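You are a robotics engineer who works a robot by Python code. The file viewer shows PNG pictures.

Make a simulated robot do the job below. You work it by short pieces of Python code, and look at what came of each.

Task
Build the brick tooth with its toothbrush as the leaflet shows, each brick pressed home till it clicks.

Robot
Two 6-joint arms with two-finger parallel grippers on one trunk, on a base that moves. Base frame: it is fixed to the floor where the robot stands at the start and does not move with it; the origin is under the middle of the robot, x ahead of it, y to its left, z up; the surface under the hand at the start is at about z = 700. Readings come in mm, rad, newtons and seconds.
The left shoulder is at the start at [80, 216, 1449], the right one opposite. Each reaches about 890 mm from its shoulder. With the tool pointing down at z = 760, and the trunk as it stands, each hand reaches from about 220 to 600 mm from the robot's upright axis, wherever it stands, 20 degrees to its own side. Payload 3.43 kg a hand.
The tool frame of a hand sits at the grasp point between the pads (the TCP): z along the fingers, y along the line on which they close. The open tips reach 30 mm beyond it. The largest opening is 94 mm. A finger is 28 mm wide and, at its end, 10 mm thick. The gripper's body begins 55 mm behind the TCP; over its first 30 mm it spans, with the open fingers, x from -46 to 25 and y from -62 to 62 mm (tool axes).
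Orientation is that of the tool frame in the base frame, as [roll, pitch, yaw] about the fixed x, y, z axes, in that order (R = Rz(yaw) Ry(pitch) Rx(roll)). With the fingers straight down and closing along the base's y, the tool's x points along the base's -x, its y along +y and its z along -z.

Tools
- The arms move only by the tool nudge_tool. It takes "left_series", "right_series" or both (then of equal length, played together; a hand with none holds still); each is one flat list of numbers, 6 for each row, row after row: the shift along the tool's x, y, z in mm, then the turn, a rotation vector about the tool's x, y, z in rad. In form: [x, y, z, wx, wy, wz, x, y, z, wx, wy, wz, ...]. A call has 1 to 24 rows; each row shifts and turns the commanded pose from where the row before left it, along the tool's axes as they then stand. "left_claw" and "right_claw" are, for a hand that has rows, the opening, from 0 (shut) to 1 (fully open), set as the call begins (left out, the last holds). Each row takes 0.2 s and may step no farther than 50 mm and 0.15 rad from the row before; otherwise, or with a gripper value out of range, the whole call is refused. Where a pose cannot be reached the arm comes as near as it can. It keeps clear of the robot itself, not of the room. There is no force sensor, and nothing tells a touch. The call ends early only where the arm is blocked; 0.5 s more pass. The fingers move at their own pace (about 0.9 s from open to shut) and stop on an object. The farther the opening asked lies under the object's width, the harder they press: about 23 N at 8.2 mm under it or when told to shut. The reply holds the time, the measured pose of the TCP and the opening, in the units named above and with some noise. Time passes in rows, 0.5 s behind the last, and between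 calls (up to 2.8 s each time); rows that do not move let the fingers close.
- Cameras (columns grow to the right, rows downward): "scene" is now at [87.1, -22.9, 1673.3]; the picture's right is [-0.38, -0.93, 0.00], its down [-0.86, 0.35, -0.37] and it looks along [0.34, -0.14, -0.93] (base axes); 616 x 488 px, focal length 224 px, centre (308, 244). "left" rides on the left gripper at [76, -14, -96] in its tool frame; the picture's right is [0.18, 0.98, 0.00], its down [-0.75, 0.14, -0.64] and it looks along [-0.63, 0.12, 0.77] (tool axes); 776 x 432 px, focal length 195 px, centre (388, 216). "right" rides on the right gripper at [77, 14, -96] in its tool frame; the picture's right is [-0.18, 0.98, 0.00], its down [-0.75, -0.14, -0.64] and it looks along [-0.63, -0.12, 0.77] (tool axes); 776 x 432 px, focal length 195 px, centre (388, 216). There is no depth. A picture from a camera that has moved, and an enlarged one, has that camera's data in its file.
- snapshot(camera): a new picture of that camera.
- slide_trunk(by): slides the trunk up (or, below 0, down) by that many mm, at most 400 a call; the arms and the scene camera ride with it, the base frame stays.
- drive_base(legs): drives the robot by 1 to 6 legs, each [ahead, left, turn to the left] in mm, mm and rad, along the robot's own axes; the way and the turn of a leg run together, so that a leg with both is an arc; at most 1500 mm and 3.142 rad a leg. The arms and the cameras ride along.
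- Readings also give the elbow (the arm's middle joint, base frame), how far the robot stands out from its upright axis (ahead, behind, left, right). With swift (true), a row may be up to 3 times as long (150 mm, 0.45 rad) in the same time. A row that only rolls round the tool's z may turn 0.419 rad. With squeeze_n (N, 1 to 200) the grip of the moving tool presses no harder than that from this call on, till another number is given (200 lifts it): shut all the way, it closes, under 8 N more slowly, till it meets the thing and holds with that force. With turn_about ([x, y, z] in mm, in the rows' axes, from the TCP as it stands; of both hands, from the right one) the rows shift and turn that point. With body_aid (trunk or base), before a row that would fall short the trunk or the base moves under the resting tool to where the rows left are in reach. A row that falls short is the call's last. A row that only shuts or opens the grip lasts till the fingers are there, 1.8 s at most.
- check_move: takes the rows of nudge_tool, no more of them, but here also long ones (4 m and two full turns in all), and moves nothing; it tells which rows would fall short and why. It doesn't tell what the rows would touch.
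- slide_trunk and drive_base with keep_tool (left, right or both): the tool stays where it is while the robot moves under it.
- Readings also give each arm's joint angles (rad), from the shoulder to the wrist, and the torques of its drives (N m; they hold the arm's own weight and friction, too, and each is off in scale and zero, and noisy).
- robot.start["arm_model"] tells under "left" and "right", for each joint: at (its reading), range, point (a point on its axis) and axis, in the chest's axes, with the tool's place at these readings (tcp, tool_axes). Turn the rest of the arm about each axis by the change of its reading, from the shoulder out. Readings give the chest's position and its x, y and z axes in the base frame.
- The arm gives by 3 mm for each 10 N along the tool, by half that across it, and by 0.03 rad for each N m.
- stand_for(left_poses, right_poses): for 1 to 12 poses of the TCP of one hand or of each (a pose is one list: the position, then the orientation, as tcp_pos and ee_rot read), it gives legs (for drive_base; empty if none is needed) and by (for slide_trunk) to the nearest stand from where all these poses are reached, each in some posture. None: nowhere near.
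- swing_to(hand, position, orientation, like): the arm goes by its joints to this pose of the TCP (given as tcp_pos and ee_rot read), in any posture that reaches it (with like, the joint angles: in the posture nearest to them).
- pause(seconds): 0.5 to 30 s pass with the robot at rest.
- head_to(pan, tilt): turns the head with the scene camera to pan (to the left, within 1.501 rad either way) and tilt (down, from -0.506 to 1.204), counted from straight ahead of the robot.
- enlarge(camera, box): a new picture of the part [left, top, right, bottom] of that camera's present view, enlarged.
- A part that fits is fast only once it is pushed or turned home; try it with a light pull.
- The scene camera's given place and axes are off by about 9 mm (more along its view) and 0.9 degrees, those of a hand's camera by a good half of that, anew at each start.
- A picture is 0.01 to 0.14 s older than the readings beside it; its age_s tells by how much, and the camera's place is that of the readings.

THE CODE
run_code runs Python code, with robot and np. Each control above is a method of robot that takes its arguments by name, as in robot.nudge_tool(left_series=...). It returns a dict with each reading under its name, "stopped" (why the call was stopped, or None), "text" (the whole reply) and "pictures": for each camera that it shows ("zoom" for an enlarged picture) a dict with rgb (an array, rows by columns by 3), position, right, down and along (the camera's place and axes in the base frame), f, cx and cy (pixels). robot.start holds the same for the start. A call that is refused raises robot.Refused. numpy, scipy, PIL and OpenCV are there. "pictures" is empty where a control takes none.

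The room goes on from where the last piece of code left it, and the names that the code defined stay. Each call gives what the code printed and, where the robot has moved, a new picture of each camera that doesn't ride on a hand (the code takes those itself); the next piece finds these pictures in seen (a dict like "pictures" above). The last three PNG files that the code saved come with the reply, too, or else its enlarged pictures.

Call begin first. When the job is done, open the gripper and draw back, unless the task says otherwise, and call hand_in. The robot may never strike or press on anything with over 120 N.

Request:
begin()

```text
The code runs in /workdir/runs/start0.
t: 0.0
left_tcp_pos: [544.0, 281.5, 961.1]
left_ee_rot: [3.141, -0.001, -3.141]
left_gripper_width: 94.0
left_joint angles: [0.141, 0.33, 0.0, 1.511, 0.0, -1.841, -0.141]
left_joint torques: [-0.78, 14.14, -0.85, 8.23, -0.11, -0.14, -0.02]
left_elbow: [231.2, 237.2, 1118.1]
right_tcp_pos: [436.1, -146.4, 975.7]
right_ee_rot: [3.142, 0.0, -3.139]
right_gripper_width: 94.0
right_joint angles: [-0.19, 0.056, 0.0, 1.925, 0.0, -1.981, 0.19]
right_joint torques: [-0.16, 13.19, -0.16, 5.49, -0.07, -0.06, -0.02]
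right_elbow: [135.3, -205.2, 1090.8]
trunk travel left (down, up): [-780.0, 60.0]
robot x, y, heading: [-0.8, -1.0, 0.001]
stands out: [590.0, 332.0, 343.0, 304.0]
chest position: [0.4, 0.3, 1448.5]
chest axes: [[1.0, 0.0, -0.0002], [0.0, 1.0, 0.0], [0.0002, 0.0, 1.0]]
head pan, tilt: [-0.386, 1.192]
at 0 s; pictures: scene
```

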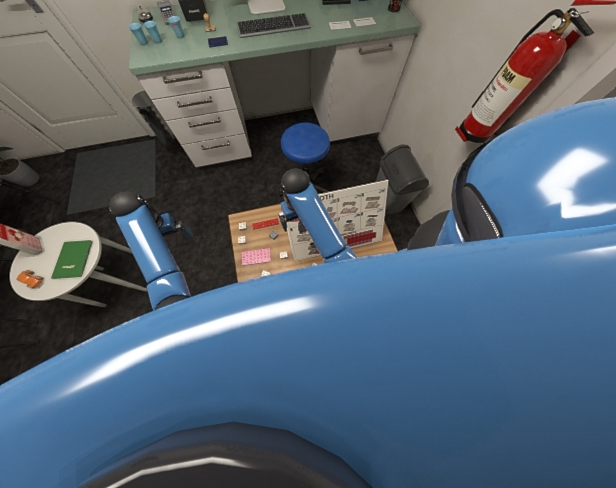

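```python
from PIL import Image
import os
print(robot.start.keys())
print(robot.start['arm_model'])
def save(p,name):
    Image.fromarray(np.asarray(p['rgb']).astype(np.uint8)).save(name)
r=robot.snapshot(camera='right'); p=r['pictures']['right']; save(p,'r.png'); print({k:v for k,v in p.items() if k!='rgb'})
r=robot.snapshot(camera='left'); save(r['pictures']['left'],'l.png')
r=robot.enlarge(camera='scene',box=[220,165,410,295]); save(r['pictures']['zoom'],'z.png')
print(r['text'])
```

```text
dict_keys(['stopped', 'text', 't', 'left_tcp_pos', 'left_ee_rot', 'left_gripper_width', 'left_joint angles', 'left_joint torques', 'left_elbow', 'right_tcp_pos', 'right_ee_rot', 'right_gripper_width', 'right_joint angles', 'right_joint torques', 'right_elbow', 'trunk travel left (down, up)', 'robot x, y, heading', 'stands out', 'chest position', 'chest axes', 'head pan, tilt', 'pictures', 'arm_model'])
{'left': {'at': [0.14102, 0.32917, 0.0, 1.51233, 0.0, -1.8415, -0.14102], 'range': [[-1.8675, 1.8675], [-1.15192, 2.16421], [0.0, 0.0], [0.03491, 2.56563], [-2.86234, 2.86234], [-2.00713, 2.00713], [-3.00197, 3.00197]], 'point': [[79.7, 215.6, 102.1], [79.7, 215.6, 0.2], [114.5, 220.5, -102.7], [230.4, 237.0, -330.7], [337.2, 252.1, -339.2], [543.2, 281.4, -281.4], [543.2, 281.4, -351.4]], 'axis': [[-0.0002, 0.0, 1.0], [0.1405, -0.9901, 0.0], [0.0, 0.0, 0.0], [0.1405, -0.9901, 0.0], [-0.954, -0.1354, -0.2676], [0.1405, -0.9901, 0.0], [-0.0002, -0.0001, 1.0]], 'slides': [False, False, False, False, False, False, False], 'tcp': [543.2, 281.4, -486.4], 'tool_axes': [[-1.0, 0.0, -0.0002], [0.0, 1.0, 0.0001], [0.0002, 0.0001, -1.0]]}, 'right': {'at': [-0.19059, 0.05585, 0.0, 1.92545, 0.0, -1.98112, 0.19111], 'range': [[-1.8675, 1.8675], [-1.15192, 2.16421], [0.0, 0.0], [0.03491, 2.56563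], [-2.86234, 2.86234], [-2.00713, 2.00713], [-3.00197, 3.00197]], 'point': [[79.7, -215.7, 102.1], [79.7, -215.7, 0.2], [85.7, -214.5, -108.3], [135.9, -204.8, -359.6], [241.9, -184.4, -352.9], [436.3, -146.9, -266.7], [436.3, -146.9, -336.7]], 'axis': [[0.0002, 0.0, -1.0], [0.1894, -0.9819, 0.0], [0.0, 0.0, 0.0], [0.1894, -0.9819, 0.0], [0.9003, 0.1737, 0.3992], [0.1894, -0.9819, 0.0], [0.0002, 0.0001, -1.0]], 'slides': [False, False, False, False, False, False, False], 'tcp': [436.3, -146.9, -471.7], 'tool_axes': [[-1.0, 0.0005, -0.0002], [0.0005, 1.0, 0.0001], [0.0002, 0.0001, -1.0]]}}
{'position': array([ 359.8, -133.8, 1071. ]), 'right': array([1.828e-01, 9.831e-01, 4.000e-04]), 'down': array([ 0.7536, -0.1404,  0.6422]), 'along': array([ 0.6314, -0.1171, -0.7665]), 'f': 194.7, 'cx': 388.0, 'cy': 216.0, 'age_s': 0.028}
3.24 times; it has an f, cx and cy of its own
at 0 s; pictures: r.png, l.png, z.png
```

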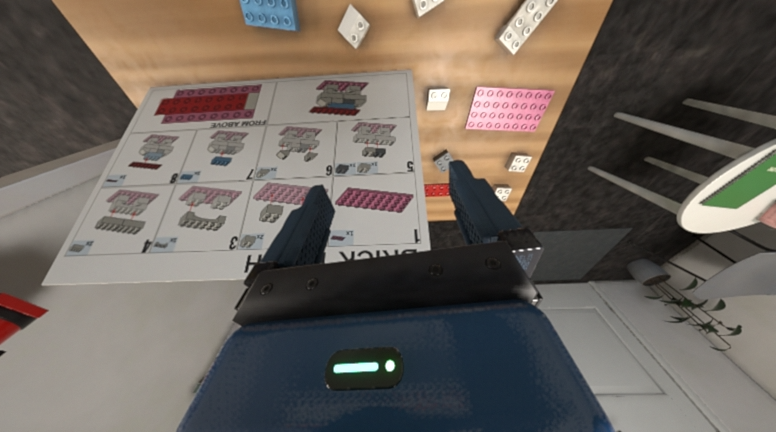

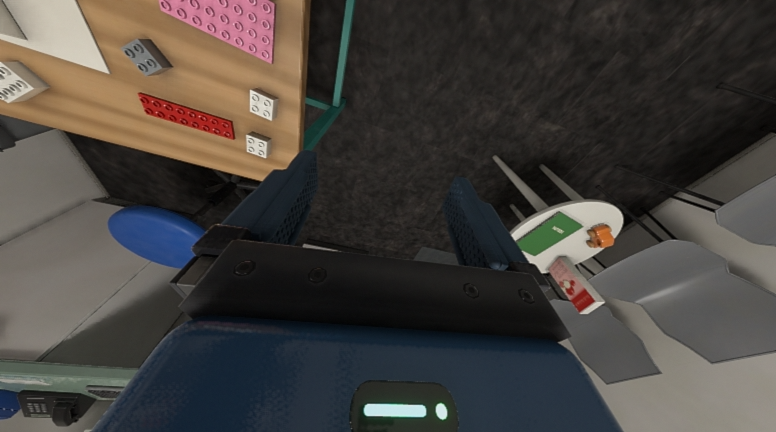

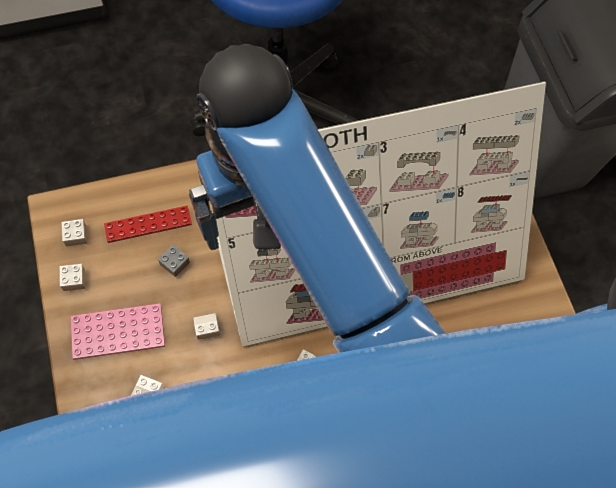

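```python
def zoom(cam,box,name,flip=False):
    r=robot.enlarge(camera=cam,box=box); p=r['pictures']['zoom']
    im=Image.fromarray(np.asarray(p['rgb']).astype(np.uint8))
    if flip: im=im.rotate(180)
    im.save(name); return p
p=zoom('right',[230,150,430,262],'a.png',True); print(p['rgb'].shape)
p=zoom('right',[60,160,260,272],'b.png',True)
p=zoom('right',[130,60,430,180],'c.png',True)
```

```text
(432, 776, 3)
at 0 s; pictures: a.png, b.png, c.png
```

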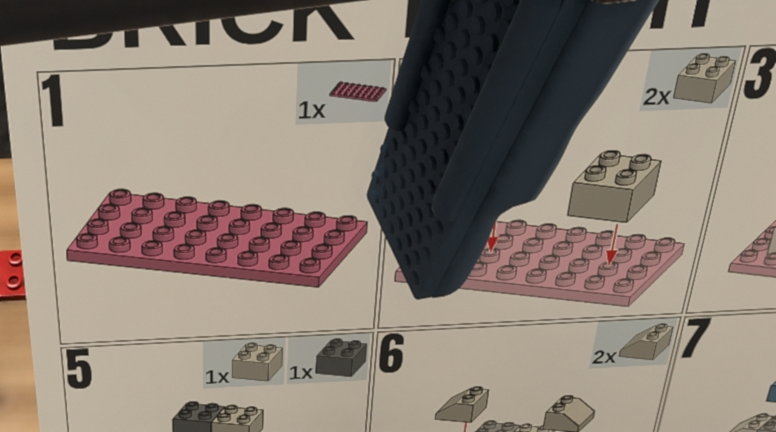

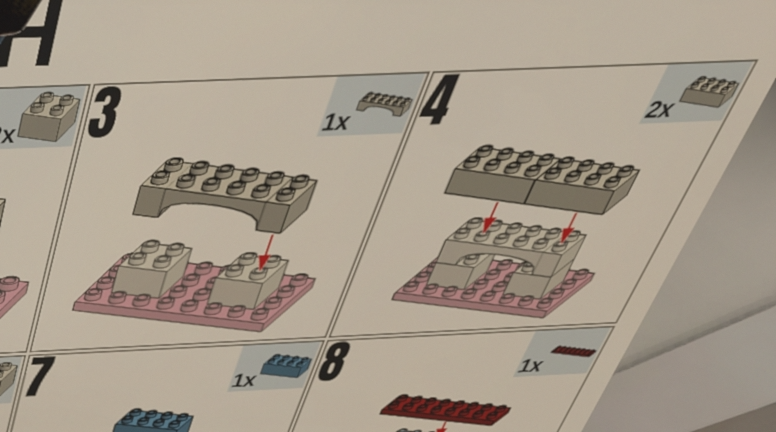

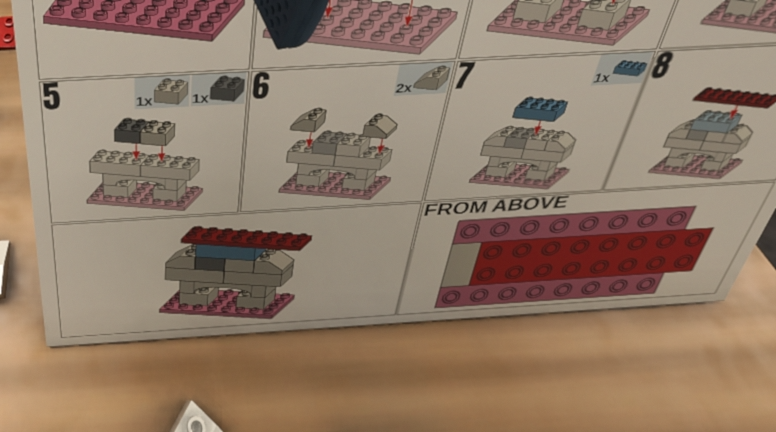

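```python
import time
p=zoom('right',[300,70,420,137],'a.png',True)
p=zoom('right',[140,70,280,148],'b.png',True)
p=zoom('right',[325,115,425,171],'c.png',True)
```

```text
at 0 s; pictures: a.png, b.png, c.png
```

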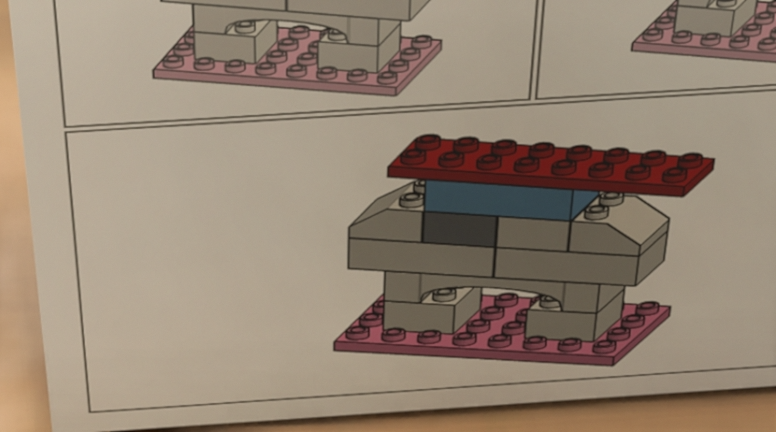

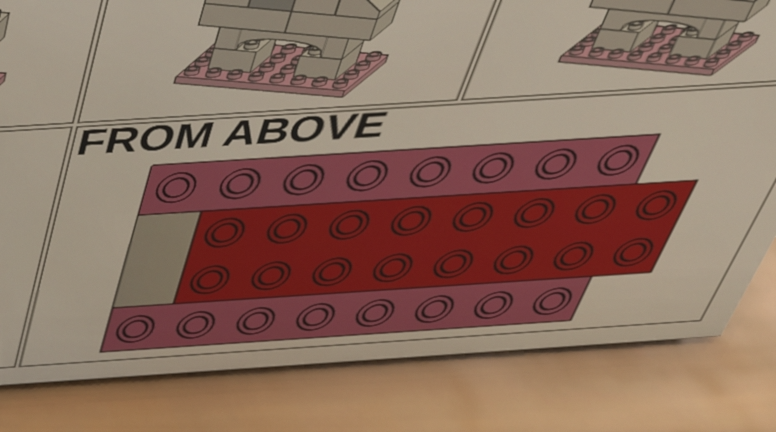

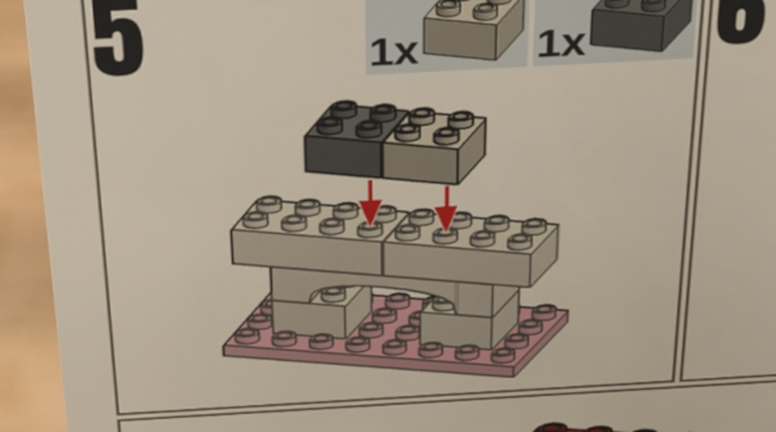

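```python
p=zoom('right',[250,118,350,174],'a.png',True)
p=zoom('right',[175,124,275,180],'b.png',True)
p=zoom('right',[100,128,200,184],'c.png',True)
```

```text
at 0 s; pictures: a.png, b.png, c.png
```

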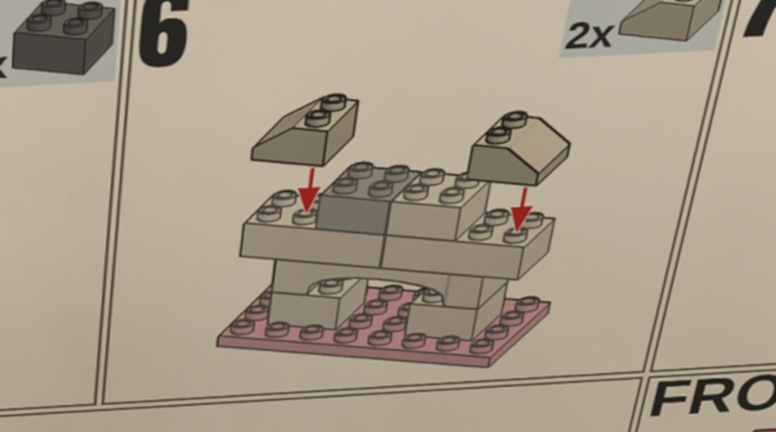

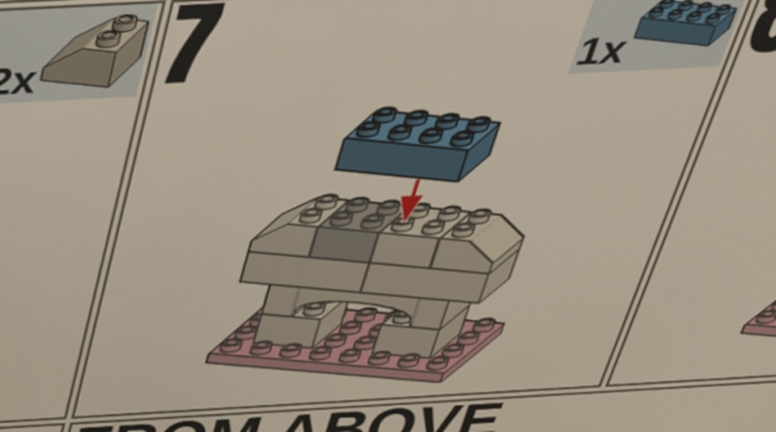

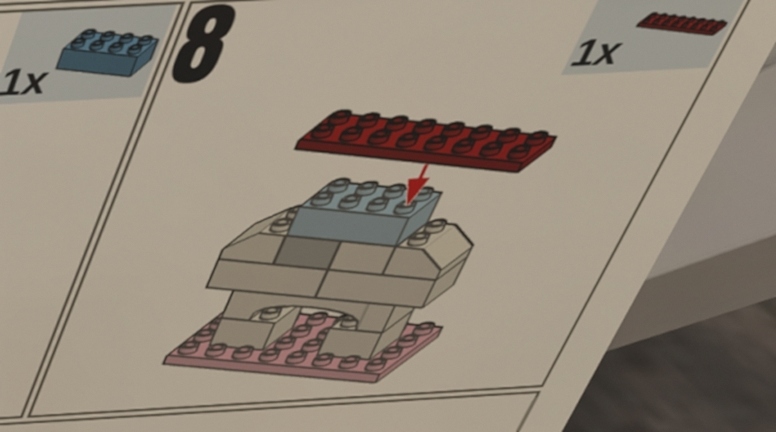

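```python
from scipy.spatial.transform import Rotation as Rot
import cv2
np.set_printoptions(precision=2,suppress=True,linewidth=150)
def ray(p,u,v):
    d=np.array(p['along'])+np.array(p['right'])*(u-p['cx'])/p['f']+np.array(p['down'])*(v-p['cy'])/p['f']
    return np.array(p['position'],float),d/np.linalg.norm(d)
def bp(p,u,v,z):
    o,d=ray(p,u,v); return o+d*(z-o[2])/d[2]
def proj(p,X):
    X=np.asarray(X,float)-np.array(p['position']); 
    z=X@np.array(p['along']); return np.stack([p['cx']+p['f']*(X@np.array(p['right']))/z,p['cy']+p['f']*(X@np.array(p['down']))/z],-1)
def tri(obs):
    A=np.zeros((3,3));b=np.zeros(3)
    for p,u,v in obs:
        o,d=ray(p,u,v);M=np.eye(3)-np.outer(d,d);A+=M;b+=M@o
    X=np.linalg.solve(A,b);return X
PR=robot.snapshot(camera='right')['pictures']['right']
PL=robot.snapshot(camera='left')['pictures']['left']
PS=robot.snapshot(camera='scene')['pictures']['scene']
for n,(u,v) in dict(leafBL=(413,71),leafBR=(152,87),pink1=(476,87),pink2=(554,90),pink3=(537,130),pink4=(466,128),w=(439,98),blue=(268,12),slope=(353,25),arch=(527,22),edge=(612,0),edge2=(60,0)).items():
    print(n,bp(PR,u,v,700))
print('tri white far',tri([(PR,503,190),(PL,257,143),(PS,242.5,226)]))
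print('tri white near',tri([(PR,520,162),(PL,262,102),(PS,242,239.5)]))
print('leaf top right',tri([(PR,43,285),(PS,388,180.5)]))
print('leaf BL',tri([(PR,413,71),(PS,295,261)]))
print('table corner',bp(PS,228.5,215,700),bp(PL,300,178,700))
```

```text
leafBL [387.71 -99.91 700.  ]
leafBR [ 331.96 -512.03  700.  ]
pink1 [426.64  -2.98 700.  ]
pink2 [453.84 121.1  700.  ]
pink3 [514.73 112.6  700.  ]
pink4 [487.62 -14.35 700.  ]
w [431.25 -61.4  700.  ]
blue [ 290.   -282.22  700.  ]
slope [ 322.41 -175.27  700.  ]
arch [362.71  57.4  700.  ]
edge [361.22 159.71 700.  ]
edge2 [ 231.27 -539.37  700.  ]
tri white far [627.71  74.13 723.45]
tri white near [563.71  94.97 722.97]
leaf top right [ 474.74 -511.78  964.56]
leaf BL [394.08 -90.69 674.73]
table corner [735.51 137.31 700.  ] [694.84 124.86 700.  ]
at 0 s; pictures: none, as the robot has not moved
```

```python
S={'r':robot.start}
def RM(e): return Rot.from_euler('xyz',e).as_matrix()
def EU(R): return Rot.from_matrix(R).as_euler('xyz')
def upd(r):
    if 'left_tcp_pos' in r: S['r']=r
    if r.get('stopped'): print('STOPPED:',r['stopped'])
    return r
def pose(h):
    r=S['r']; return np.array(r[h+'_tcp_pos'],float),RM(r[h+'_ee_rot'])
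def Rdown(yaw=0,pitch=0):
    # fingers down; yaw=0: closing along base y, camera on robot side. pitch>0: fingertips lean away from camera
    return Rot.from_euler('z',yaw).as_matrix()@np.diag([-1.,1,-1])@Rot.from_euler('y',-pitch).as_matrix()
def rows_to(p0,R0,p1,R1,step=40,astep=0.13,nmin=1):
    rv=Rot.from_matrix(R0.T@R1).as_rotvec()
    n=int(max(nmin,np.ceil(np.linalg.norm(p1-p0)/step),np.ceil(np.linalg.norm(rv)/astep)))
    rows=[];R=R0.copy();dR=Rot.from_rotvec(rv/n).as_matrix()
    for i in range(n):
        rows.append(list(R.T@((p1-p0)/n))+list(rv/n)); R=R@dR
    return rows
def play(h,rows,claw=None,**kw):
    r=None
    for i in range(0,len(rows),24):
        a={h+'_series':[float(x) for row in rows[i:i+24] for x in row]}
        if claw is not None: a[h+'_claw']=float(claw)
        r=upd(robot.nudge_tool(**a,**kw))
        if r.get('stopped'): break
    return r
def check(h,p1,R1):
    p0,R0=pose(h); rows=rows_to(p0,R0,np.array(p1,float),R1,step=100,astep=0.3)
    r=robot.check_move(**{h+'_series':[float(x) for row in rows for x in row]}); return r['text']
def move(h,p1,R1=None,step=40,astep=0.13,claw=None,**kw):
    p0,R0=pose(h)
    if R1 is None: R1=R0
    r=play(h,rows_to(p0,R0,np.array(p1,float),R1,step,astep),claw,**kw)
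    p,R=pose(h)
    print(h,'at',p,'err',p-np.array(p1),'rot err',np.degrees(Rot.from_matrix(R@R1.T).as_rotvec()),'w',r[h+'_gripper_width'])
    return r
def snap(cam,name=None,flip=False):
    r=upd(robot.snapshot(camera=cam)); p=r['pictures'][cam]
    if name:
        im=Image.fromarray(np.asarray(p['rgb']).astype(np.uint8))
        if flip: im=im.rotate(180)
        im.save(name)
    return p
print(check('right',[300,-146,1000],Rdown()))
print(check('right',[260,-146,1000],Rdown()))
print(check('left',[450,100,1000],Rdown()))
r=robot.snapshot(camera='right'); print(r.keys(), r['text'])
```

```text
right hand would fall short: row 1, 2 (row 1: joint 5 at its end (1 is at the shoulder); short by 24.0 mm and 0.0 rad; the last pose is in reach with the trunk moved by 50.0 mm; with body_aid the robot looks for a place from which the rows are in reach)
right hand would fall short: row 1, 2 (row 1: joint 5 at its end (1 is at the shoulder); short by 34.0 mm and 0.0 rad; another posture of the arm reaches the last pose; with body_aid the robot looks for a place from which the rows are in reach)
left hand would fall short: row 3 (row 3: joint 5 at its end (1 is at the shoulder); short by 24.0 mm and 0.0 rad; the last pose is in reach with the trunk moved by 50.0 mm; with body_aid the robot looks for a place from which the rows are in reach)
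dict_keys(['stopped', 'text', 'taken', 'pictures']) taken
at 0 s; pictures: scene
```

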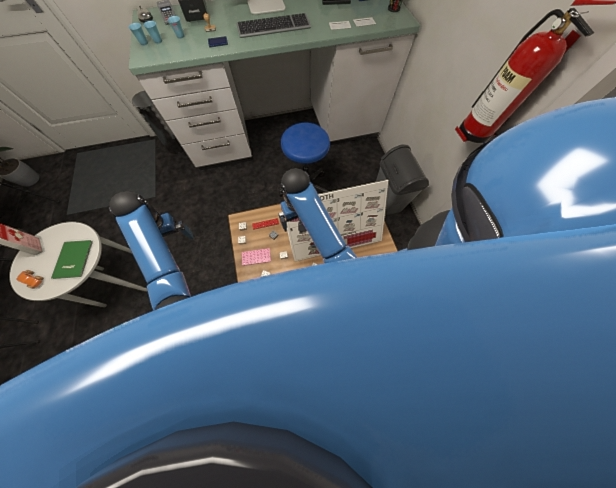

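```python
AM=robot.start['arm_model']
def fk(h,q,full=False):
    m=AM[h]; T=np.eye(4); pts=[]; axs=[]
    for i in range(7):
        a=np.array(m['axis'][i],float); p=np.array(m['point'][i],float)
        pts.append(T[:3,:3]@p+T[:3,3]); axs.append(T[:3,:3]@a)
        if np.linalg.norm(a)<.5: continue
        R=Rot.from_rotvec(a/np.linalg.norm(a)*(q[i]-m['at'][i])).as_matrix()
        Ti=np.eye(4);Ti[:3,:3]=R;Ti[:3,3]=p-R@p; T=T@Ti
    p=T[:3,:3]@np.array(m['tcp'])+T[:3,3]; R=T[:3,:3]@np.array(m['tool_axes']).T
    if full: return p,R,np.array(pts),np.array(axs)
    return p,R
def chest():
    r=S['r']; return np.array(r['chest position'],float),np.array(r['chest axes'],float).T
from scipy.optimize import least_squares
def ik(h,p,R,q0=None):
    c,C=chest(); pc=C.T@(np.array(p,float)-c); Rc=C.T@R
    if q0 is None: q0=np.array(S['r'][h+'_joint angles'])
    idx=[0,1,3,4,5,6]; rg=np.array(AM[h]['range'])[idx]
    def f(x):
        q=np.zeros(7);q[idx]=x;a,B=fk(h,q)
        return np.r_[a-pc,200*Rot.from_matrix(B@Rc.T).as_rotvec()]
    s=least_squares(f,np.clip(np.array(q0)[idx],rg[:,0]+1e-4,rg[:,1]-1e-4),bounds=(rg[:,0],rg[:,1]))
    q=np.zeros(7);q[idx]=s.x;return q,np.linalg.norm(s.fun)
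r=upd(robot.slide_trunk(by=50)); print(r['text'])
print(check('right',[290,-146,960],Rdown()))
print(ik('right',[290,-146,960],Rdown()))
```

```text
t: 1.2
left_tcp_pos: [543.0, 281.9, 1009.2]
left_ee_rot: [3.141, -0.001, -3.141]
left_gripper_width: 94.0
left_joint angles: [0.141, 0.33, 0.0, 1.51, 0.0, -1.84, -0.141]
left_joint torques: [-1.19, 14.84, -0.52, 8.61, -0.19, -0.22, -0.02]
left_elbow: [231.6, 237.1, 1170.0]
right_tcp_pos: [436.9, -147.3, 1025.8]
right_ee_rot: [3.142, -0.001, -3.139]
right_gripper_width: 94.0
right_joint angles: [-0.192, 0.056, 0.0, 1.925, 0.0, -1.981, 0.192]
right_joint torques: [-0.36, 13.38, -0.14, 5.44, -0.11, -0.02, -0.07]
right_elbow: [137.9, -201.9, 1136.6]
trunk travel left (down, up): [-830.0, 10.0]
robot x, y, heading: [-0.8, -1.0, 0.001]
stands out: [590.0, 332.0, 344.0, 304.0]
chest position: [0.1, 0.8, 1498.2]
chest axes: [[1.0, 0.0, -0.0005], [0.0, 1.0, 0.0], [0.0005, 0.0, 1.0]]
head pan, tilt: [-0.386, 1.192]
every row is in reach
(array([-0.32, -0.37,  0.  ,  2.12, -0.  , -1.74,  0.32]), np.float64(1.1835310709828533e-13))
at 1 s; pictures: scene
```

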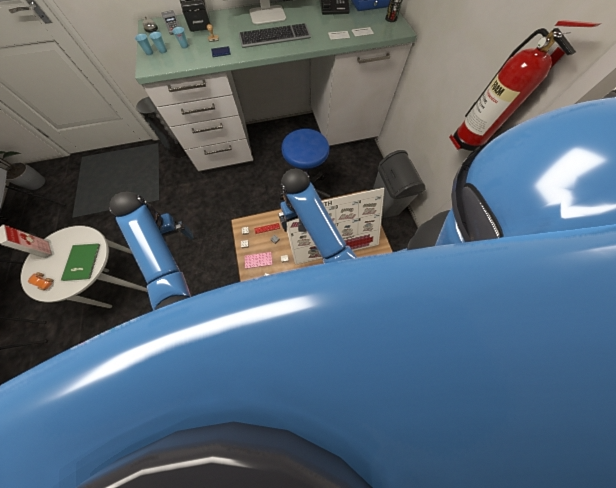

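```python
move('right',[270,-170,960],Rdown())
print(check('left',[520,60,1000],Rdown()))
move('left',[520,70,1005],Rdown())
PR=snap('right','r.png',True);PL=snap('left','l.png',True)
```

```text
right at [ 270.7 -169.6  960.6] err [0.7 0.4 0.6] rot err [-0.02 -0.11  0.15] w 94.0
every row is in reach
left at [ 520.3   70.2 1003.3] err [ 0.3  0.2 -1.7] rot err [0.09 0.06 0.03] w 94.0
at 5 s; pictures: scene, r.png, l.png
```

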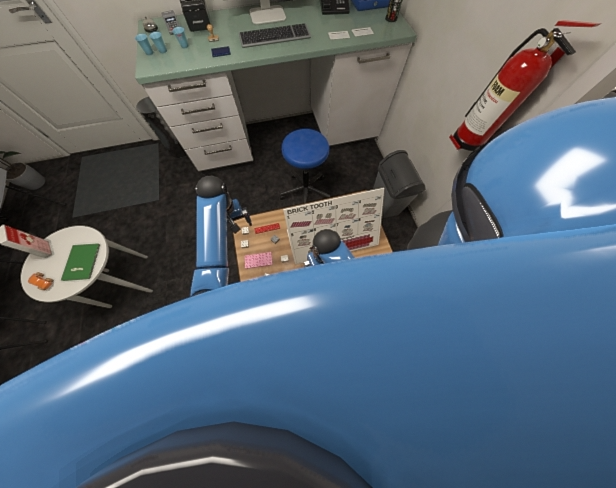

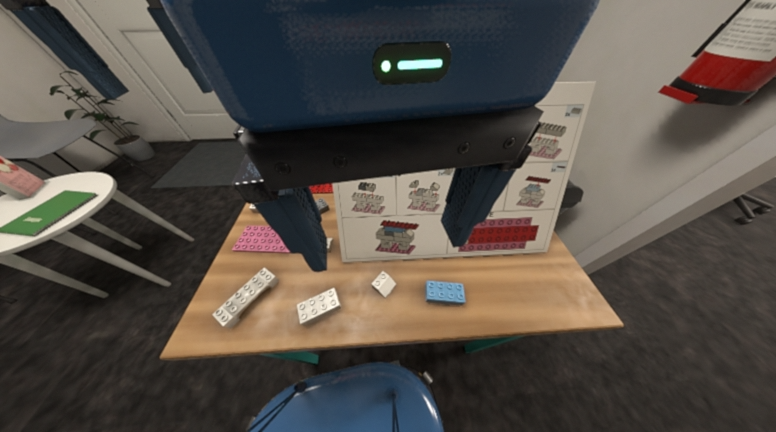

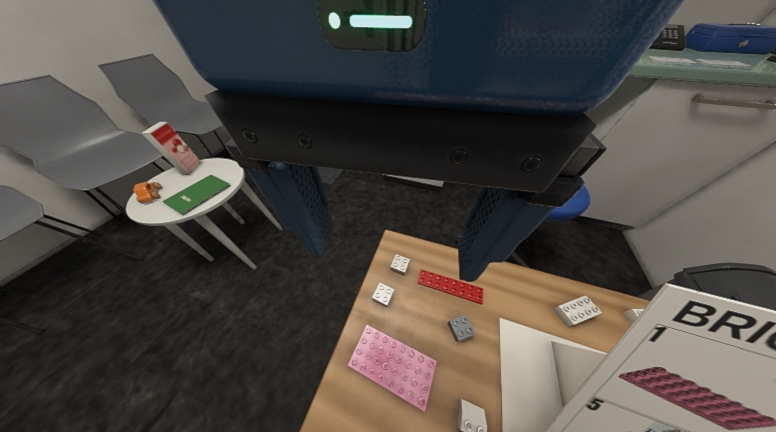

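```python
def flipcam(p):
    q=dict(p); q['rgb']=np.ascontiguousarray(np.asarray(p['rgb'])[::-1,::-1]); H,W=q['rgb'].shape[:2]
    q['right']=-np.array(p['right']);q['down']=-np.array(p['down']);q['cx']=W-p['cx'];q['cy']=H-p['cy'];return q
def snap(cam,name=None):
    p=robot.snapshot(camera=cam)['pictures'][cam]
    if cam!='scene': p=flipcam(p)
    if name: save(p,name)
    return p
def zoom(cam,box,name=None):
    if cam!='scene': box=[776-box[2],432-box[3],776-box[0],432-box[1]]
    p=robot.enlarge(camera=cam,box=[float(b) for b in box])['pictures']['zoom']
    if cam!='scene': p=flipcam(p)
    if name: save(p,name)
    return p
PR=snap('right');PL=snap('left');PS=snap('scene')
print('leaf TL',tri([(PL,668,284),(PS,285.5,207)]))
print('leaf TR',tri([(PR,595,82),(PS,383,188.5)]))
print('leaf BL',bp(PR,342,262,700),'BR',bp(PR,549,251,700))
print('table',bp(PR,161,358,700),bp(PR,623,325,700),bp(PL,385,231,700))
print('foot',bp(PL,499,318,700),bp(PL,502,431,700))
print('2x4 far',bp(PL,579,309,719),'2x2',bp(PL,636,314,719))
a=zoom('left',[340,230,520,431],'a.png');b=zoom('left',[500,265,680,365],'b.png');c=zoom('right',[200,220,480,350],'c.png')
print({k:v for k,v in a.items() if k!='rgb'},a['rgb'].shape)
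```

```text
leaf TL [ 527.79 -111.01  978.59]
leaf TR [ 471.4  -512.52  963.57]
leaf BL [385.48 -98.41 700.  ] BR [ 330.95 -521.51  700.  ]
table [278.76 170.66 700.  ] [ 188.01 -543.38  700.  ] [722.14 117.47 700.  ]
foot [ 566.88 -129.57  700.  ] [ 418.03 -108.83  700.  ]
2x4 far [ 603.55 -266.35  719.  ] 2x2 [ 613.28 -363.09  719.  ]
{'position': array([ 443. ,   57. , 1099.5]), 'right': array([ 0.19, -0.98, -0.  ]), 'down': array([-0.75, -0.14, -0.64]), 'along': array([ 0.63,  0.12, -0.77]), 'f': 418.4, 'cx': 297.7, 'cy': -30.100000000000023, 'age_s': 0.03} (432, 776, 3)
at 5 s; pictures: a.png, b.png, c.png
```

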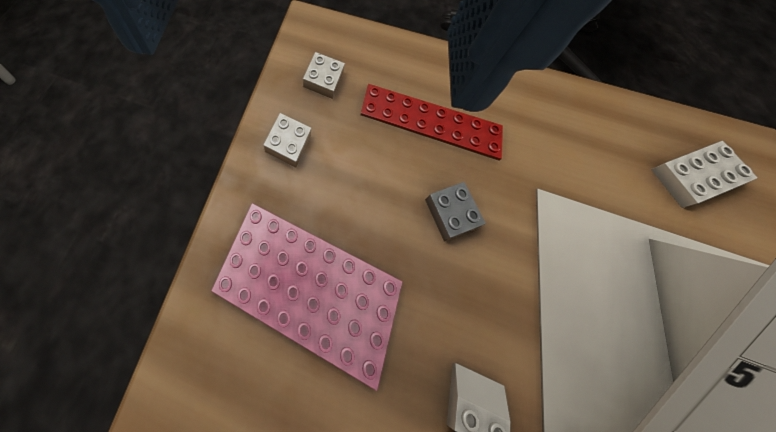

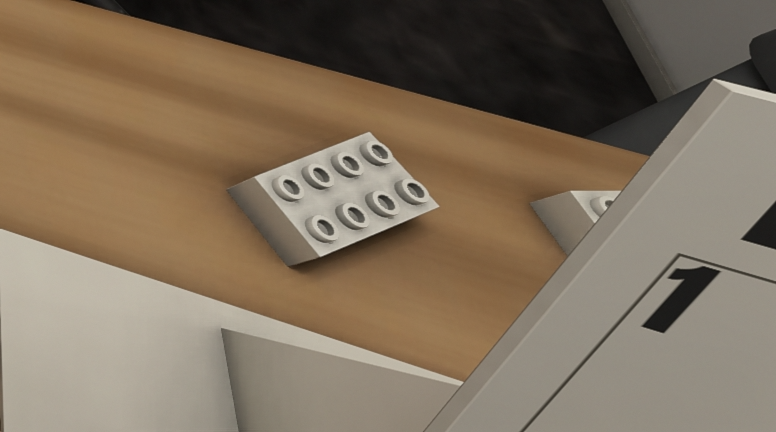

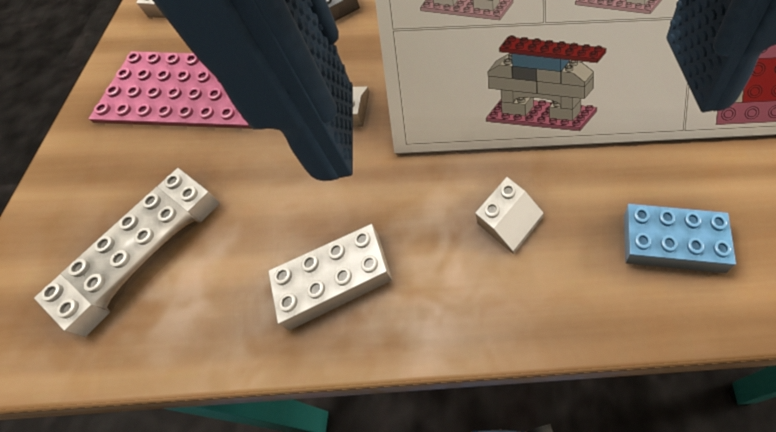

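```python
def head(pan,tilt):
    r=upd(robot.head_to(pan=pan,tilt=tilt)); return r
head(0.5,0.9); S1=snap('scene','a.png')
head(1.4,0.9); S2=snap('scene','b.png')
head(-0.2,0.8); S3=snap('scene')
print('stool top',bp(PS,305,148,500),bp(PS,305,148,600),'foot',bp(PS,306,190,40))
print('desk', bp(PS,197,170,0),bp(PS,253,160,0),bp(PS,378,138,0))
print('round table',bp(PS,62,262,500),bp(PS,152,290,0),bp(PS,143,255,0))
print('bin',bp(PS,400,210,0))
```

```text
stool top [1224.33 -460.58  500.  ] [1131.35 -424.76  600.  ] foot [1195.92 -452.86   40.  ]
desk [1822.79  415.64   -0.  ] [1738.4  -114.32    0.  ] [ 1532.8  -1379.26     0.  ]
round table [ 961.24 1134.44  500.  ] [818.93 968.89   0.  ] [1135.79  997.94    0.  ]
bin [  716.6  -1153.08    -0.  ]
at 10 s; pictures: scene, a.png, b.png
```

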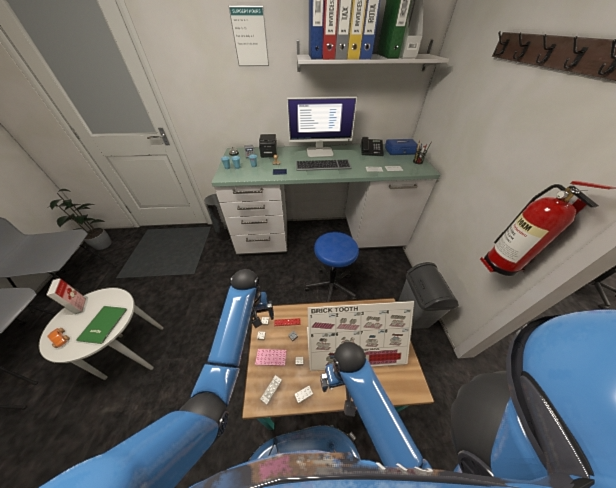

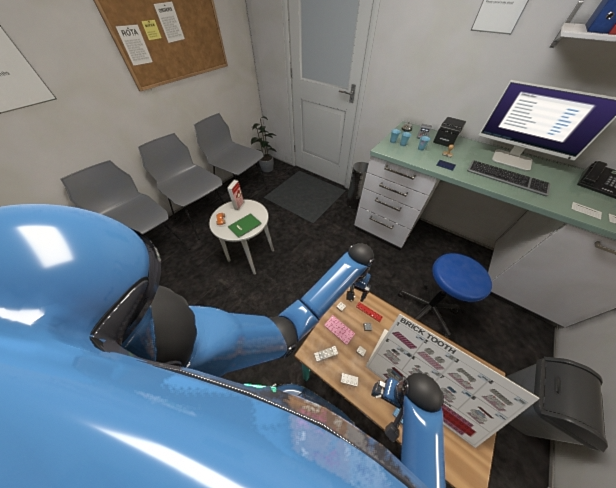

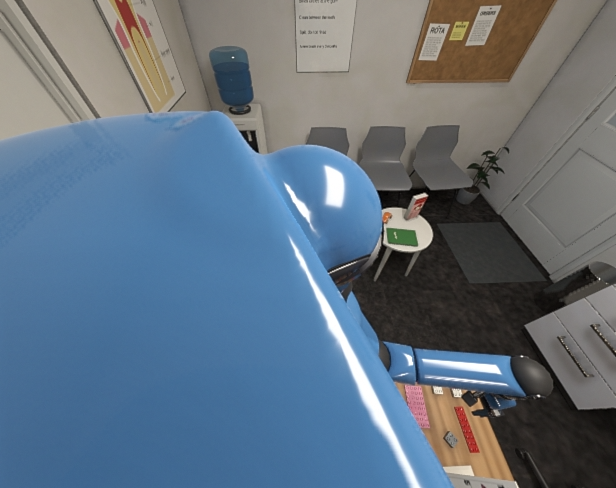

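```python
def ortho(p,z,xr,yr,res,grid=None):
    xs=np.arange(xr[1],xr[0],-res); ys=np.arange(yr[1],yr[0],-res)
    X,Y=np.meshgrid(xs,ys,indexing='ij'); P=np.stack([X,Y,np.full_like(X,z,dtype=float)],-1).astype(float)
    uv=proj(p,P.reshape(-1,3)).reshape(X.shape+(2,)).astype(np.float32)-0.5
    im=cv2.remap(np.ascontiguousarray(p['rgb']).astype(np.uint8),uv[...,0],uv[...,1],cv2.INTER_LINEAR)
    im[((P-np.array(p['position']))@np.array(p['along']))<1]=0
    if grid:
        for x in np.arange(np.ceil(xr[0]/grid)*grid,xr[1],grid):
            r=int(round((xr[1]-x)/res)); cv2.line(im,(0,r),(im.shape[1],r),(255,255,0),1); cv2.putText(im,str(int(x)),(0,r-2),0,0.4,(0,255,0),1)
        for y in np.arange(np.ceil(yr[0]/grid)*grid,yr[1],grid):
            c=int(round((yr[1]-y)/res)); cv2.line(im,(c,0),(c,im.shape[0]),(255,255,0),1); cv2.putText(im,str(int(y)),(c+2,12),0,0.4,(0,255,0),1)
    return im
def gam(im,g=0.6): return (255*(im/255.)**g).astype(np.uint8)
Image.fromarray(gam(ortho(S3,0,(-200,2200),(-1200,1600),3,250))).save('a.png')
Image.fromarray(ortho(S3,700,(100,900),(-700,300),1.2,100)).save('b.png')
Image.fromarray(gam(ortho(PR,0,(-600,900),(-900,900),2,250))).save('c.png')
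```

```text
at 10 s; pictures: a.png, b.png, c.png
```

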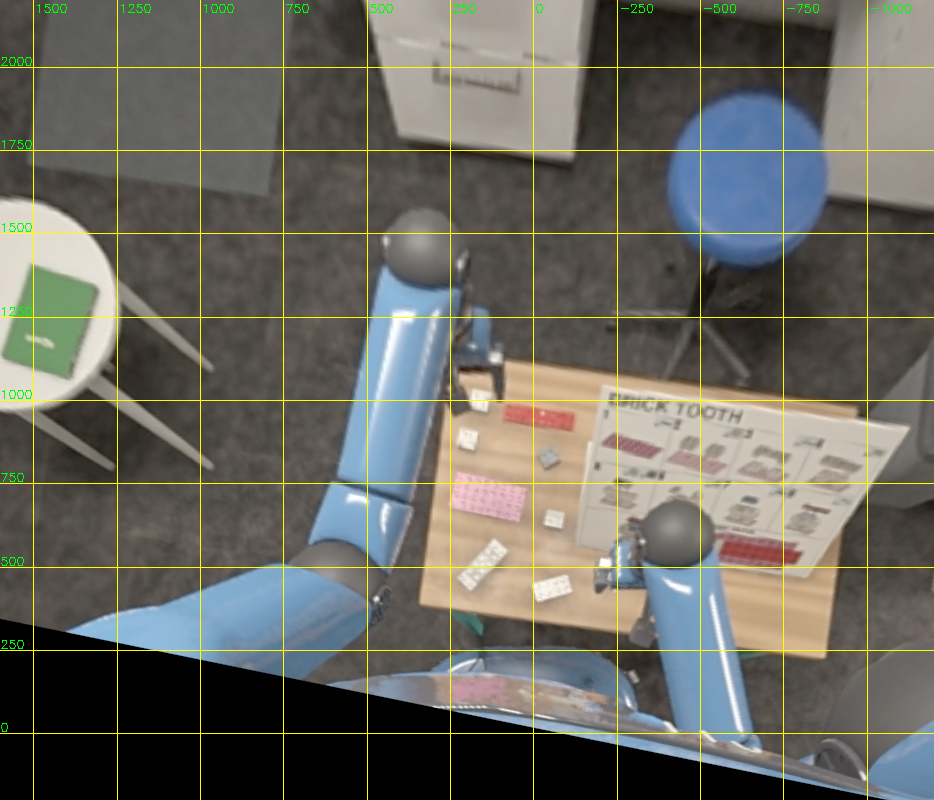

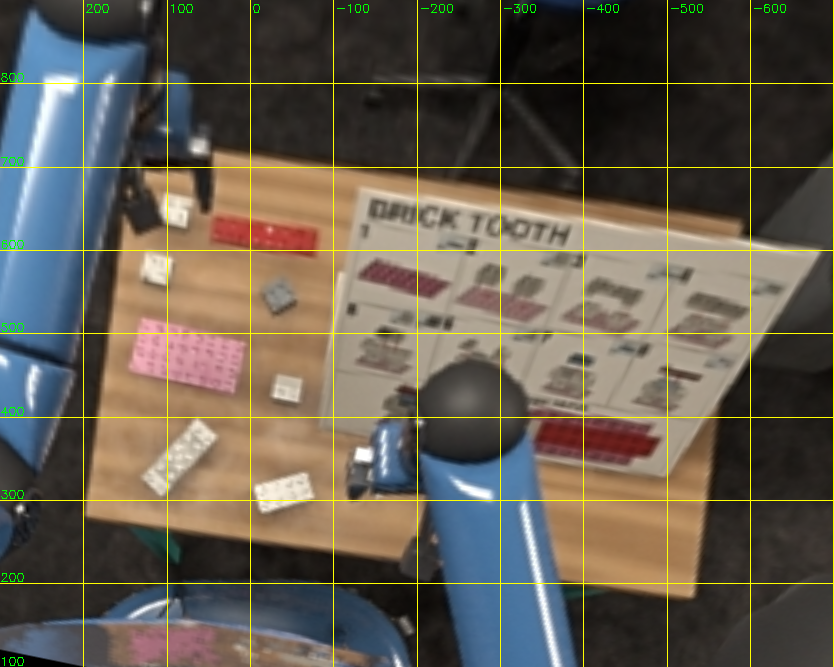

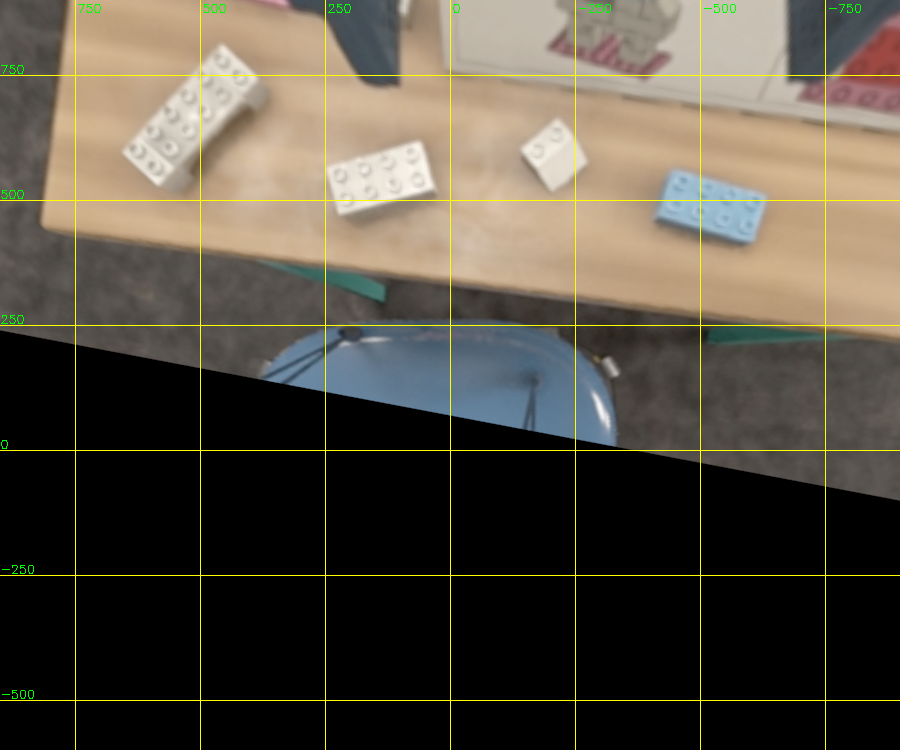

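```python
upd(robot.slide_trunk(by=-50))if False else None
move('left',[500,70,900],Rdown())
move('left',[490,65,800],Rdown())
PL=snap('left','a.png')
uv=proj(PL,[470,55,705]);print(uv)
def zat(cam,p,X,w,name=None):
    u,v=proj(p,X); h=w*432/776
    u=np.clip(u,w/2,776-w/2); v=np.clip(v,h/2,432-h/2)
    return zoom(cam,[u-w/2,v-h/2,u+w/2,v+h/2],name)
b=zat('left',PL,[470,55,705],200,'b.png')
c=zat('left',PL,[435,-60,715],130,'c.png')
print(S['r']['text'])
```

```text
left at [499.3  69.9 900.3] err [-0.7 -0.1  0.3] rot err [0.03 0.17 0.03] w 94.0
left at [491.2  64.9 800.7] err [ 1.2 -0.1  0.7] rot err [-0.09 -0.23 -0.02] w 94.0
[394.81 301.61]
t: 11.9
left_tcp_pos: [491.2, 64.9, 800.7]
left_ee_rot: [-3.14, 0.004, -3.142]
left_gripper_width: 94.0
left_joint angles: [-0.354, 0.367, 0.0, 0.768, -0.002, -1.131, 0.354]
left_joint torques: [-0.84, 13.28, -0.57, 6.93, -0.07, -0.26, -0.06]
left_elbow: [233.5, 157.2, 1173.9]
right_tcp_pos: [270.4, -169.9, 960.2]
right_ee_rot: [3.142, 0.0, -3.139]
right_gripper_width: 94.0
right_joint angles: [-0.239, -0.449, 0.0, 2.166, 0.0, -1.717, 0.239]
right_joint torques: [0.06, 1.28, -0.03, 5.56, -0.02, 0.0, -0.04]
right_elbow: [-39.1, -246.0, 1159.1]
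left joints allow a turn about the tool's z of: [3.316, -2.618]
trunk travel left (down, up): [-830.0, 10.0]
robot x, y, heading: [-0.8, -1.0, 0.001]
stands out: [540.0, 332.0, 305.0, 305.0]
chest position: [-0.0, -0.4, 1498.8]
chest axes: [[1.0, 0.0, 0.0], [0.0, 1.0, 0.0], [0.0, 0.0, 1.0]]
head pan, tilt: [-0.201, 0.799]
at 12 s; pictures: scene, a.png, b.png, c.png
```

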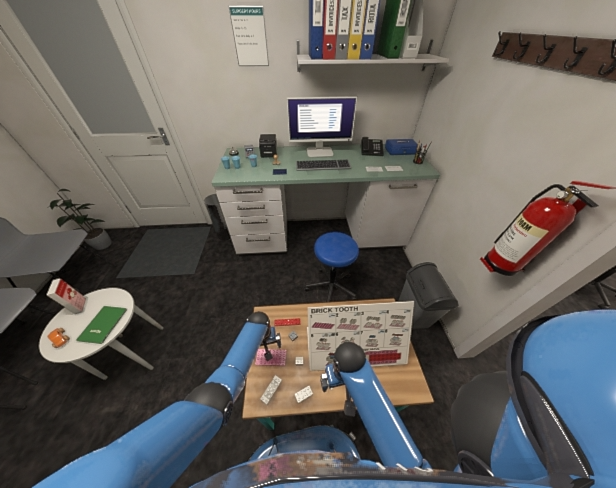

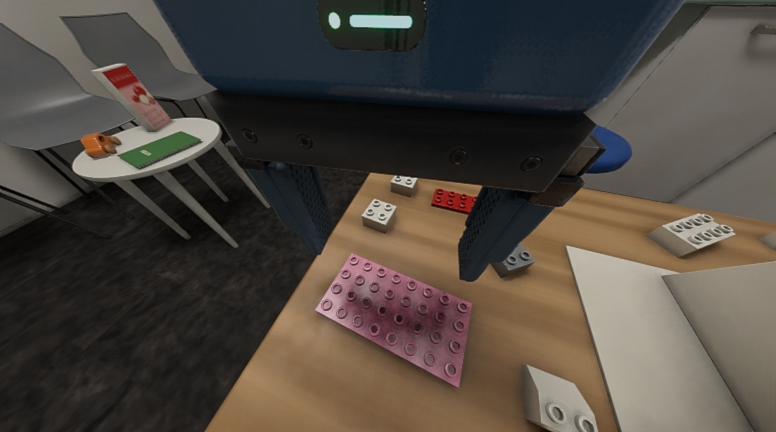

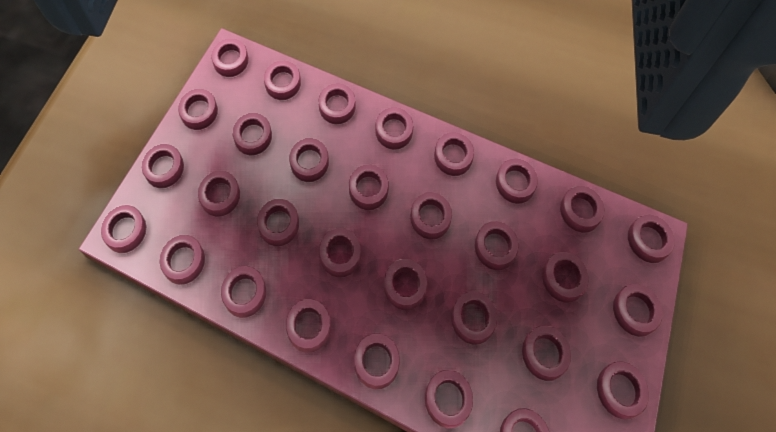

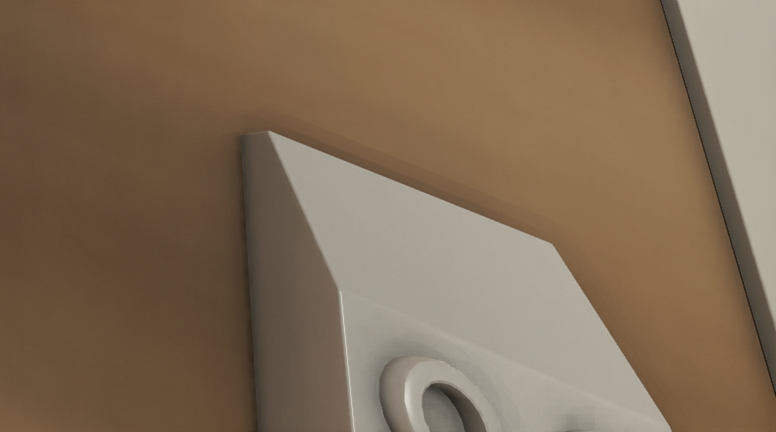

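```python
def camT(p):
    R=np.array([p['right'],p['down'],p['along']],float).T; U,_,Vt=np.linalg.svd(R); return np.array(p['position'],float),U@Vt
np.set_printoptions(precision=3)
for i in range(5):
    p=snap('left'); print(p['position'],p['along']*1000,p['right']*1000)
for i in range(8):
    r=upd(robot.pause(seconds=0.5)); p=snap('left'); c,C=camT(p); t,T=pose('left')
    print(t,r['left_ee_rot'],r['left_joint angles'],c,T.T@(c-t),np.degrees(Rot.from_matrix(T.T@C).as_rotvec()))
print(type(r['left_tcp_pos']),repr(r['left_tcp_pos']),r['left_ee_rot'][1])
```

```text
[413.3  50.9 895.8] [ 634.8  118.7 -763.5] [ 183.8 -983.     0.1]
[413.3  50.9 895.8] [ 634.8  118.7 -763.5] [ 183.8 -983.     0.1]
[413.3  50.9 895.8] [ 634.8  118.7 -763.5] [ 183.8 -983.     0.1]
[413.3  50.9 895.8] [ 634.8  118.7 -763.5] [ 183.8 -983.     0.1]
[413.3  50.9 895.8] [ 634.8  118.7 -763.5] [ 183.8 -983.     0.1]
[491.3  64.9 800.2] [-3.14, 0.004, -3.142] [-0.354, 0.367, 0.0, 0.766, -0.002, -1.129, 0.354] [413.3  50.9 895.3] [ 77.613 -14.184 -95.389] [ 28.918 -35.044 -95.992]
[491.4  64.9 800.4] [-3.14, 0.004, -3.142] [-0.354, 0.367, 0.0, 0.766, -0.002, -1.129, 0.354] [413.4  50.9 895.4] [ 77.614 -14.184 -95.289] [ 28.934 -35.054 -95.993]
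[491.3  64.9 800.4] [-3.14, 0.004, -3.142] [-0.354, 0.367, 0.0, 0.766, -0.002, -1.129, 0.354] [413.3  50.9 895.5] [ 77.613 -14.184 -95.389] [ 28.936 -35.052 -95.987]
[491.3  64.9 800.4] [-3.14, 0.004, -3.142] [-0.354, 0.367, 0.0, 0.766, -0.002, -1.129, 0.354] [413.3  50.9 895.4] [ 77.614 -14.184 -95.289] [ 28.932 -35.053 -95.991]
[491.3  64.9 800.4] [-3.14, 0.004, -3.142] [-0.354, 0.367, 0.0, 0.766, -0.002, -1.129, 0.354] [413.3  50.9 895.4] [ 77.614 -14.184 -95.289] [ 28.932 -35.052 -95.988]
[491.3  64.9 800.4] [-3.14, 0.004, -3.142] [-0.354, 0.367, 0.0, 0.766, -0.002, -1.129, 0.354] [413.3  50.9 895.4] [ 77.614 -14.184 -95.289] [ 28.932 -35.053 -95.991]
[491.3  64.9 800.4] [-3.14, 0.004, -3.142] [-0.354, 0.367, 0.0, 0.766, -0.002, -1.129, 0.354] [413.3  50.9 895.4] [ 77.614 -14.184 -95.289] [ 28.934 -35.054 -95.987]
[491.3  64.9 800.4] [-3.14, 0.004, -3.142] [-0.354, 0.367, 0.0, 0.766, -0.002, -1.129, 0.354] [413.3  50.9 895.4] [ 77.614 -14.184 -95.289] [ 28.933 -35.055 -95.99 ]
<class 'list'> [491.3, 64.9, 800.4] 0.004
at 16 s; pictures: scene
```

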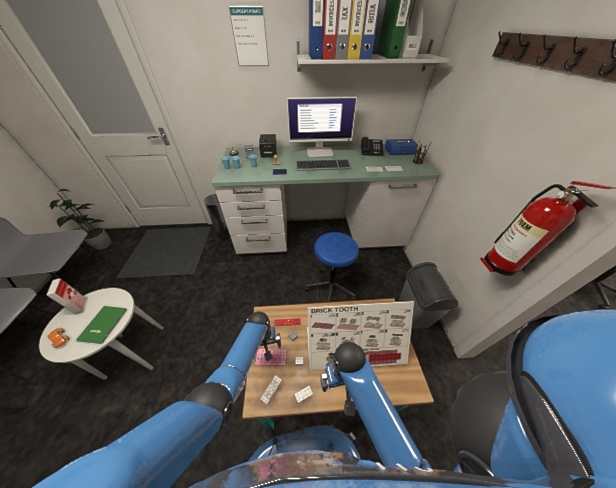

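```python
def zfit(cam,p,pts,name=None,margin=1.12,wmin=129.4):
    uv=proj(p,pts); lo=uv.min(0);hi=uv.max(0); c=(lo+hi)/2
    w=max((hi[0]-lo[0])*margin,(hi[1]-lo[1])*margin*776/432,wmin); w=min(w,775); h=w*432/776
    u=np.clip(c[0],w/2,776-w/2); v=np.clip(c[1],h/2,432-h/2)
    z=zoom(cam,[u-w/2,v-h/2,u+w/2,v+h/2],name); z['hand']=cam; z['tcp']=pose(cam); z['q']=S['r'][cam+'_joint angles']; z['chest']=chest(); return z
def rest(t=0.5): return upd(robot.pause(seconds=t))
platec=np.array([bp(b,221,28,706),bp(b,687,223,706),bp(PL,460,386,706),bp(b,80,249,706)]); print(platec)
CAL=[]
d=np.radians
poses=[([490,65,800],0,0),([470,60,770],0,0),([450,60,800],0,0.3),([490,50,800],0,-0.3),([480,70,790],-45,0),([470,70,790],-90,0),([470,40,770],-90,0),([470,80,800],-90,0.35),([460,70,790],-135,0),([450,70,790],-175,0)]
for P,yaw,pit in poses:
    q,e=ik('left',P,Rdown(d(yaw),pit)); print(P,yaw,pit,q,round(e,2),Rdown(d(yaw),pit)[:,2])
```

```text
[[511.239 109.774 706.   ]
 [481.247 -15.417 706.   ]
 [420.089  -1.636 706.   ]
 [449.2   124.569 706.   ]]
[490, 65, 800] 0 0 [-0.351  0.371  0.     0.757  0.    -1.128  0.351] 0.0 [ 0.  0. -1.]
[470, 60, 770] 0 0 [-0.379  0.394  0.     0.602  0.    -0.996  0.379] 0.0 [ 0.  0. -1.]
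[450, 60, 800] 0 0.3 [-0.465  0.066  0.     1.154 -0.163 -0.956  0.541] 0.0 [ 0.296  0.    -0.955]
[490, 50, 800] 0 -0.3 [-0.339  0.67   0.     0.218  0.106 -1.114  0.284] 18.43 [-0.296  0.    -0.955]
[480, 70, 790] -45 0 [-0.348  0.349  0.     0.754  0.    -1.103 -0.437] 0.0 [ 0.  0. -1.]
[470, 70, 790] -90 0 [-0.356  0.309  0.     0.817  0.    -1.126 -1.214] 0.0 [ 0.  0. -1.]
[470, 40, 770] -90 0 [-0.422  0.443  0.     0.517  0.    -0.96  -1.149] 0.0 [ 0.  0. -1.]
[470, 80, 800] -90 0.35 [-0.165  0.234  0.     0.919  0.385 -1.124 -1.568] 0.0 [ 0.    -0.343 -0.939]
[460, 70, 790] -135 0 [-0.365  0.272  0.     0.873  0.    -1.145 -1.991] 0.0 [ 0.  0. -1.]
[450, 70, 790] -175 0 [-0.374  0.237  0.     0.925  0.    -1.161 -2.68 ] 0.0 [ 0.  0. -1.]
at 16 s; pictures: none, as the robot has not moved
```

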